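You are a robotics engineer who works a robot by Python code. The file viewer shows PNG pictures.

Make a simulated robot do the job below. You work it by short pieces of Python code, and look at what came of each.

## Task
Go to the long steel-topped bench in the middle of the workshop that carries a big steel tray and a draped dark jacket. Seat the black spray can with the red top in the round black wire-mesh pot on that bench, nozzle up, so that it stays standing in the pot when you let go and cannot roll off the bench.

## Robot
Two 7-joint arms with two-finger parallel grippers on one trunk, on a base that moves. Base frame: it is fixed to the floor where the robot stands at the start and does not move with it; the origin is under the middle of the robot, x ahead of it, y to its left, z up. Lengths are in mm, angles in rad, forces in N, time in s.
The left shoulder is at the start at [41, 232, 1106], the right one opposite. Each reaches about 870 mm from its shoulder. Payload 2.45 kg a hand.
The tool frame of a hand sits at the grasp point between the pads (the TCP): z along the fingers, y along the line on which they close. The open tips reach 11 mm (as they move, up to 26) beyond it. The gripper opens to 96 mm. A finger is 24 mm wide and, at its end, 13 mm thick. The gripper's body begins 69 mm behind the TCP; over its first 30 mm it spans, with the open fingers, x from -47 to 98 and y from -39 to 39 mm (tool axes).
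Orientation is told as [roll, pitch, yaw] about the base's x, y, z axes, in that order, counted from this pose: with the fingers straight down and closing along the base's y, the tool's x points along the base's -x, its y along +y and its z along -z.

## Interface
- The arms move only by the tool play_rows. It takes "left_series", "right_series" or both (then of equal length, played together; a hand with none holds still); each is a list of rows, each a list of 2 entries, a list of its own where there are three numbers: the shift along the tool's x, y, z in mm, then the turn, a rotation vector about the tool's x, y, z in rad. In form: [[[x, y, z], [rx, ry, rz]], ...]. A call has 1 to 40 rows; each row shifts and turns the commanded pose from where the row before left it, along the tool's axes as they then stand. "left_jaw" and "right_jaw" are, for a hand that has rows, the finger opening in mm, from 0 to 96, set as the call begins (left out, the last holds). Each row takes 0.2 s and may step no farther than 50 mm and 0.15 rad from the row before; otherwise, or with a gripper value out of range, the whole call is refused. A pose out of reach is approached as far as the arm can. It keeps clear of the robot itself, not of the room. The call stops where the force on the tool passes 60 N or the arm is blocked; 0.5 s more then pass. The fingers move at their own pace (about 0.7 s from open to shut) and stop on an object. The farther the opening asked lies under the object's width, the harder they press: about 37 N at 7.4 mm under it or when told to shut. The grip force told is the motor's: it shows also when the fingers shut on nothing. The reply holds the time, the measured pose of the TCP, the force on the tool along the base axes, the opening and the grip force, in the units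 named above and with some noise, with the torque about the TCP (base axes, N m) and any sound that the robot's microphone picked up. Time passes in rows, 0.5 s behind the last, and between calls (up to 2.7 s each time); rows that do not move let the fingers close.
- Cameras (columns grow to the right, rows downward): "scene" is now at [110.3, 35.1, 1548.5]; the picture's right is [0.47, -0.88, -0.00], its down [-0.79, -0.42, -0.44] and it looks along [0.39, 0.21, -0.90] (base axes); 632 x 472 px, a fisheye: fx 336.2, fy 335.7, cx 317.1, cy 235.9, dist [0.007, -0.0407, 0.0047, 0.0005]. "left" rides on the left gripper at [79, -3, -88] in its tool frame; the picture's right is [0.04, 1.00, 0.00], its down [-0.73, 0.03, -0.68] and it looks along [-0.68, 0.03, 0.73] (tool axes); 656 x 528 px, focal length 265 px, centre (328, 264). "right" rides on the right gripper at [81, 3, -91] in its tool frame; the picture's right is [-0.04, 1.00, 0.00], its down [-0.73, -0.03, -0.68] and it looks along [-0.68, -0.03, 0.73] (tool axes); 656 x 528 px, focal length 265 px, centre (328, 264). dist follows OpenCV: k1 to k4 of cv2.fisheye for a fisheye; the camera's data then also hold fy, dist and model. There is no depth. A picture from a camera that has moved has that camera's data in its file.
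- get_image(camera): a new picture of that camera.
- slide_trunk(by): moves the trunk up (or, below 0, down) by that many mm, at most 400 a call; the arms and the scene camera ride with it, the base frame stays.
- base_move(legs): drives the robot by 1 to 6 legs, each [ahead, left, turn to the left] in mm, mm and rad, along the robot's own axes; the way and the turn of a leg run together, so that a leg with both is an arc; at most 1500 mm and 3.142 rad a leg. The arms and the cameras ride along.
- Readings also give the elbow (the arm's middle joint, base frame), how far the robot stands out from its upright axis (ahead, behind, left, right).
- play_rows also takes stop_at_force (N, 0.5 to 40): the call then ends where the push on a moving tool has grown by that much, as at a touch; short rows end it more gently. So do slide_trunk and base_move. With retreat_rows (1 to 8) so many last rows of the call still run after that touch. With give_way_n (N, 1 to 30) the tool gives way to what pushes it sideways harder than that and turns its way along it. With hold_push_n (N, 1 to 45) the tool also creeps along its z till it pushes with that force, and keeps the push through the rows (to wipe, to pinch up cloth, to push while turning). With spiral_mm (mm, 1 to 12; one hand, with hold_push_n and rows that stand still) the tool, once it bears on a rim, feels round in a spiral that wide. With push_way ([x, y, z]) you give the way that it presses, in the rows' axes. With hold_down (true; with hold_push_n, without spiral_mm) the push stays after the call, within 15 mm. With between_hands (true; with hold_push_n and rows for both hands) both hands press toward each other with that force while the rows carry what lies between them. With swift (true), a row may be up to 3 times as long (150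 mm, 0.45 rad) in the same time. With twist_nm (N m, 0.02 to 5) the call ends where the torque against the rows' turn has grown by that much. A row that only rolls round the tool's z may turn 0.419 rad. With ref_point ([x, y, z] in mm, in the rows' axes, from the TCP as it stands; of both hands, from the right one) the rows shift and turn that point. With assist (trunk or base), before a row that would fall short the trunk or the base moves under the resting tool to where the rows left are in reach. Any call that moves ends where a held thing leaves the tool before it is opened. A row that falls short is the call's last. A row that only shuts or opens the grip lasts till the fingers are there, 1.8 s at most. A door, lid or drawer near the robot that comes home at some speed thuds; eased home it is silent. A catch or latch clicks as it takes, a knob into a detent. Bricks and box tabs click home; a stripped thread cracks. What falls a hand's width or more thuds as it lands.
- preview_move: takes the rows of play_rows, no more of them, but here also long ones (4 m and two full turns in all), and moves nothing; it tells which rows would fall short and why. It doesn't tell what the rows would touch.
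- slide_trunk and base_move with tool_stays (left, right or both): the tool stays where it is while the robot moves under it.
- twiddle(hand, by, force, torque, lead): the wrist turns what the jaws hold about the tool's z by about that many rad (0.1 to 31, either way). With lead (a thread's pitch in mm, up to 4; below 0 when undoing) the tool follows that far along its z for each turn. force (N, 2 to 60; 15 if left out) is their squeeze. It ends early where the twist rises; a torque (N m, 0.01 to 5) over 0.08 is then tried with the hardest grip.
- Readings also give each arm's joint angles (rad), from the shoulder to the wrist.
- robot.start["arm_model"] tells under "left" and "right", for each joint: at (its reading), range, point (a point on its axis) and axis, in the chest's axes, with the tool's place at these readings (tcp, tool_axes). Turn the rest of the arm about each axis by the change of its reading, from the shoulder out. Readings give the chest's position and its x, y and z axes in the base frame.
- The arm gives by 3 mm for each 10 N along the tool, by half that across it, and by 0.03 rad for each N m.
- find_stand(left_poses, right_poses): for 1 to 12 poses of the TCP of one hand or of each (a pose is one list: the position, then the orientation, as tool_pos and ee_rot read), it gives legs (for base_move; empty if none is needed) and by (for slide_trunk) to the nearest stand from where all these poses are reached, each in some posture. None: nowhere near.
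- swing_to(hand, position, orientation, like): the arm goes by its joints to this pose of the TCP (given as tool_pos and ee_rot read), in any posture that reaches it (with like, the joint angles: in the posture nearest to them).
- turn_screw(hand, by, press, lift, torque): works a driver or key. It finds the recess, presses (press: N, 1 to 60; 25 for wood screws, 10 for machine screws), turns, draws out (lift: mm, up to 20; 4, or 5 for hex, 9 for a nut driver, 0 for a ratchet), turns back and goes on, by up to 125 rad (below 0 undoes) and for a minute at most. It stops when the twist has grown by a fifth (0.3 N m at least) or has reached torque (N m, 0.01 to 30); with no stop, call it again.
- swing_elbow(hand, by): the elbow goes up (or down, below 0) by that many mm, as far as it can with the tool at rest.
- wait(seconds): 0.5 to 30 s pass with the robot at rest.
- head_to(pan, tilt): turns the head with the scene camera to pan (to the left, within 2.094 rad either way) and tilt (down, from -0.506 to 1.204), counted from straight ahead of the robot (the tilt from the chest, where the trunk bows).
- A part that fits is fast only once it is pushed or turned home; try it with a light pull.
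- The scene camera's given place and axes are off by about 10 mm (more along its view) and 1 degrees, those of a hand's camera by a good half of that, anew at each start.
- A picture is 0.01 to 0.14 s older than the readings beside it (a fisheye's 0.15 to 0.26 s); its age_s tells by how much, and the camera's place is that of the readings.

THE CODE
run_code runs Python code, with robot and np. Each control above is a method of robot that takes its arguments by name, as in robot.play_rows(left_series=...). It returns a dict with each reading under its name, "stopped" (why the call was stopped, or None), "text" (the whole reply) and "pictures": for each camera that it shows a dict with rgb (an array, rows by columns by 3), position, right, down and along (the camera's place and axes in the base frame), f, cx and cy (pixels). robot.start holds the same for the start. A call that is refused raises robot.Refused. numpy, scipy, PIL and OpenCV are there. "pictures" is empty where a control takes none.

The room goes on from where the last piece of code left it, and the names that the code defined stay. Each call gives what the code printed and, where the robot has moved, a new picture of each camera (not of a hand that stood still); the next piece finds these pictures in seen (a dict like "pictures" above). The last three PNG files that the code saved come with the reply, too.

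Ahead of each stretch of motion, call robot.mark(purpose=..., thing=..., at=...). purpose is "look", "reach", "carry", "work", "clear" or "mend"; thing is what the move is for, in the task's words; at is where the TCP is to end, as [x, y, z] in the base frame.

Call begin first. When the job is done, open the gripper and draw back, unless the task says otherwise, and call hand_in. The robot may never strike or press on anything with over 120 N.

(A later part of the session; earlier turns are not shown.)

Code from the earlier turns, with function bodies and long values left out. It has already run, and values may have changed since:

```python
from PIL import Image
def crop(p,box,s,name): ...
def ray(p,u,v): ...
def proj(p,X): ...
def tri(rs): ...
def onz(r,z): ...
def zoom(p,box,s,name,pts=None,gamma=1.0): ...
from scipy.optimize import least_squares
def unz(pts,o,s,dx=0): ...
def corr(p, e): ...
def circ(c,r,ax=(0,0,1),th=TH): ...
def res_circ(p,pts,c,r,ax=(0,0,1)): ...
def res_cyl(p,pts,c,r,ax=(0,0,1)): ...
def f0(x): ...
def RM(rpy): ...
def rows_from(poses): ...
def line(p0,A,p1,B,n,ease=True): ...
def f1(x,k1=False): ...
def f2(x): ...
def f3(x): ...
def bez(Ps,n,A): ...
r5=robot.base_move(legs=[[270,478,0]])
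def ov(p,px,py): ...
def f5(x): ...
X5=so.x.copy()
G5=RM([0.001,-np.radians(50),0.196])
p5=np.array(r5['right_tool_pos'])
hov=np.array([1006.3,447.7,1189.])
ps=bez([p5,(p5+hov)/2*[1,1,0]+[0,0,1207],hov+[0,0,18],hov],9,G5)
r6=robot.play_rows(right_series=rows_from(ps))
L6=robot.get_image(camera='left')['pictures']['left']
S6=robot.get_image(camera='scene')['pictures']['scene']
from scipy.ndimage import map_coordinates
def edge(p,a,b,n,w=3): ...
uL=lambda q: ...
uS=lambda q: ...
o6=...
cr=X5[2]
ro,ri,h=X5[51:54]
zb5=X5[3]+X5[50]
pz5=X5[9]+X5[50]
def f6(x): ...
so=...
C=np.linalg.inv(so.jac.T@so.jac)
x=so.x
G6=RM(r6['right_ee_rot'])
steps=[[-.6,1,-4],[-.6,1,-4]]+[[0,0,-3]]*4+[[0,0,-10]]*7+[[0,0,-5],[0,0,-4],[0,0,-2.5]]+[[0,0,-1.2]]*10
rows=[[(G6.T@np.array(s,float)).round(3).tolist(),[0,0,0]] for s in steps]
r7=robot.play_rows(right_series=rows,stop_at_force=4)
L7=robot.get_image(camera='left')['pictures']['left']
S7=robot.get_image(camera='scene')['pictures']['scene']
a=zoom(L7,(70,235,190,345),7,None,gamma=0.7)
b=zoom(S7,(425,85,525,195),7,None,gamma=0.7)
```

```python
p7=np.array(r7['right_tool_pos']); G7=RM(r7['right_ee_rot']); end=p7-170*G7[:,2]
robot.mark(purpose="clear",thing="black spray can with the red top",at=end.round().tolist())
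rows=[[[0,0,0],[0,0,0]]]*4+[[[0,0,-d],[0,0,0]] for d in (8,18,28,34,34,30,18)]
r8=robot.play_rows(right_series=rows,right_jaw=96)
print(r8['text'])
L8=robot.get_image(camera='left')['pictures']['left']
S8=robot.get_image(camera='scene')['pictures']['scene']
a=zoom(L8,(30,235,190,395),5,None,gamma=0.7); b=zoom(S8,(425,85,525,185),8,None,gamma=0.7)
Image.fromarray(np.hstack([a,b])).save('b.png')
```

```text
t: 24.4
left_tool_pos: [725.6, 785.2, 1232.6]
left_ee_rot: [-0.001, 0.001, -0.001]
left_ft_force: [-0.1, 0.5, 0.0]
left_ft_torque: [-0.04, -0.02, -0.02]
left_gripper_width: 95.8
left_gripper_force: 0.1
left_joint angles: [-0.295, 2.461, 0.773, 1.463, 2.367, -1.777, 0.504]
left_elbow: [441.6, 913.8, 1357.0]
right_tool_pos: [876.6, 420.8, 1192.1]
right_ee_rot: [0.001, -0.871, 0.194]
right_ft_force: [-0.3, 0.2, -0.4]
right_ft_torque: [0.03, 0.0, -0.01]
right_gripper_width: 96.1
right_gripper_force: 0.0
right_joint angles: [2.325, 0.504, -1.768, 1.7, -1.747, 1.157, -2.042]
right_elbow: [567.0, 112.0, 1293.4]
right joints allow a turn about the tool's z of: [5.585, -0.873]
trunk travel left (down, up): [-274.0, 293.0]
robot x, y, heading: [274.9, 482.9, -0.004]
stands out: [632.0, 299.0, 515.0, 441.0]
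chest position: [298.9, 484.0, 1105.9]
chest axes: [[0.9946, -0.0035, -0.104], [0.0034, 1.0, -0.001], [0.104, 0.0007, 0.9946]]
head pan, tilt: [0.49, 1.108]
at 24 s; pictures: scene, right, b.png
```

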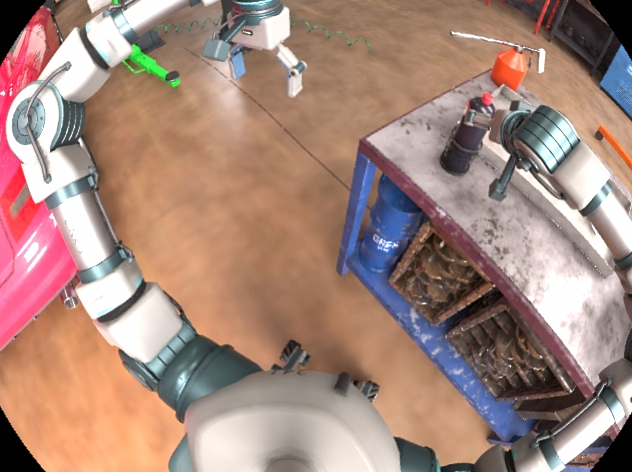

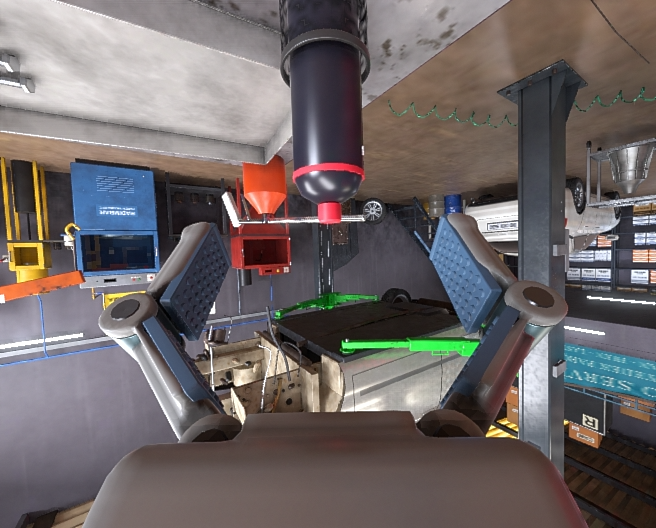

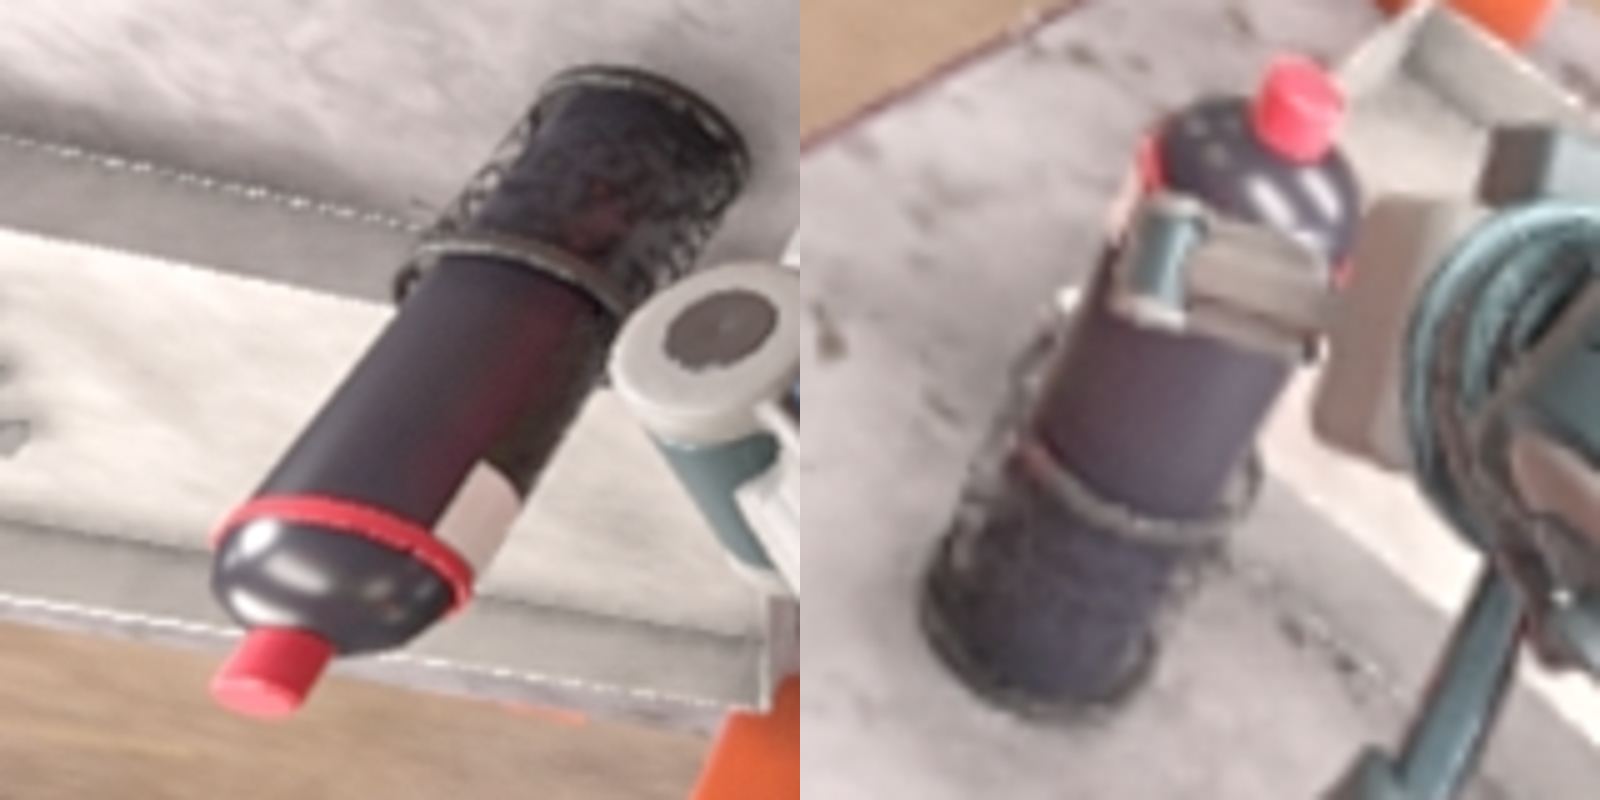

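Request:
hand_in()

```text
Handed in.
```

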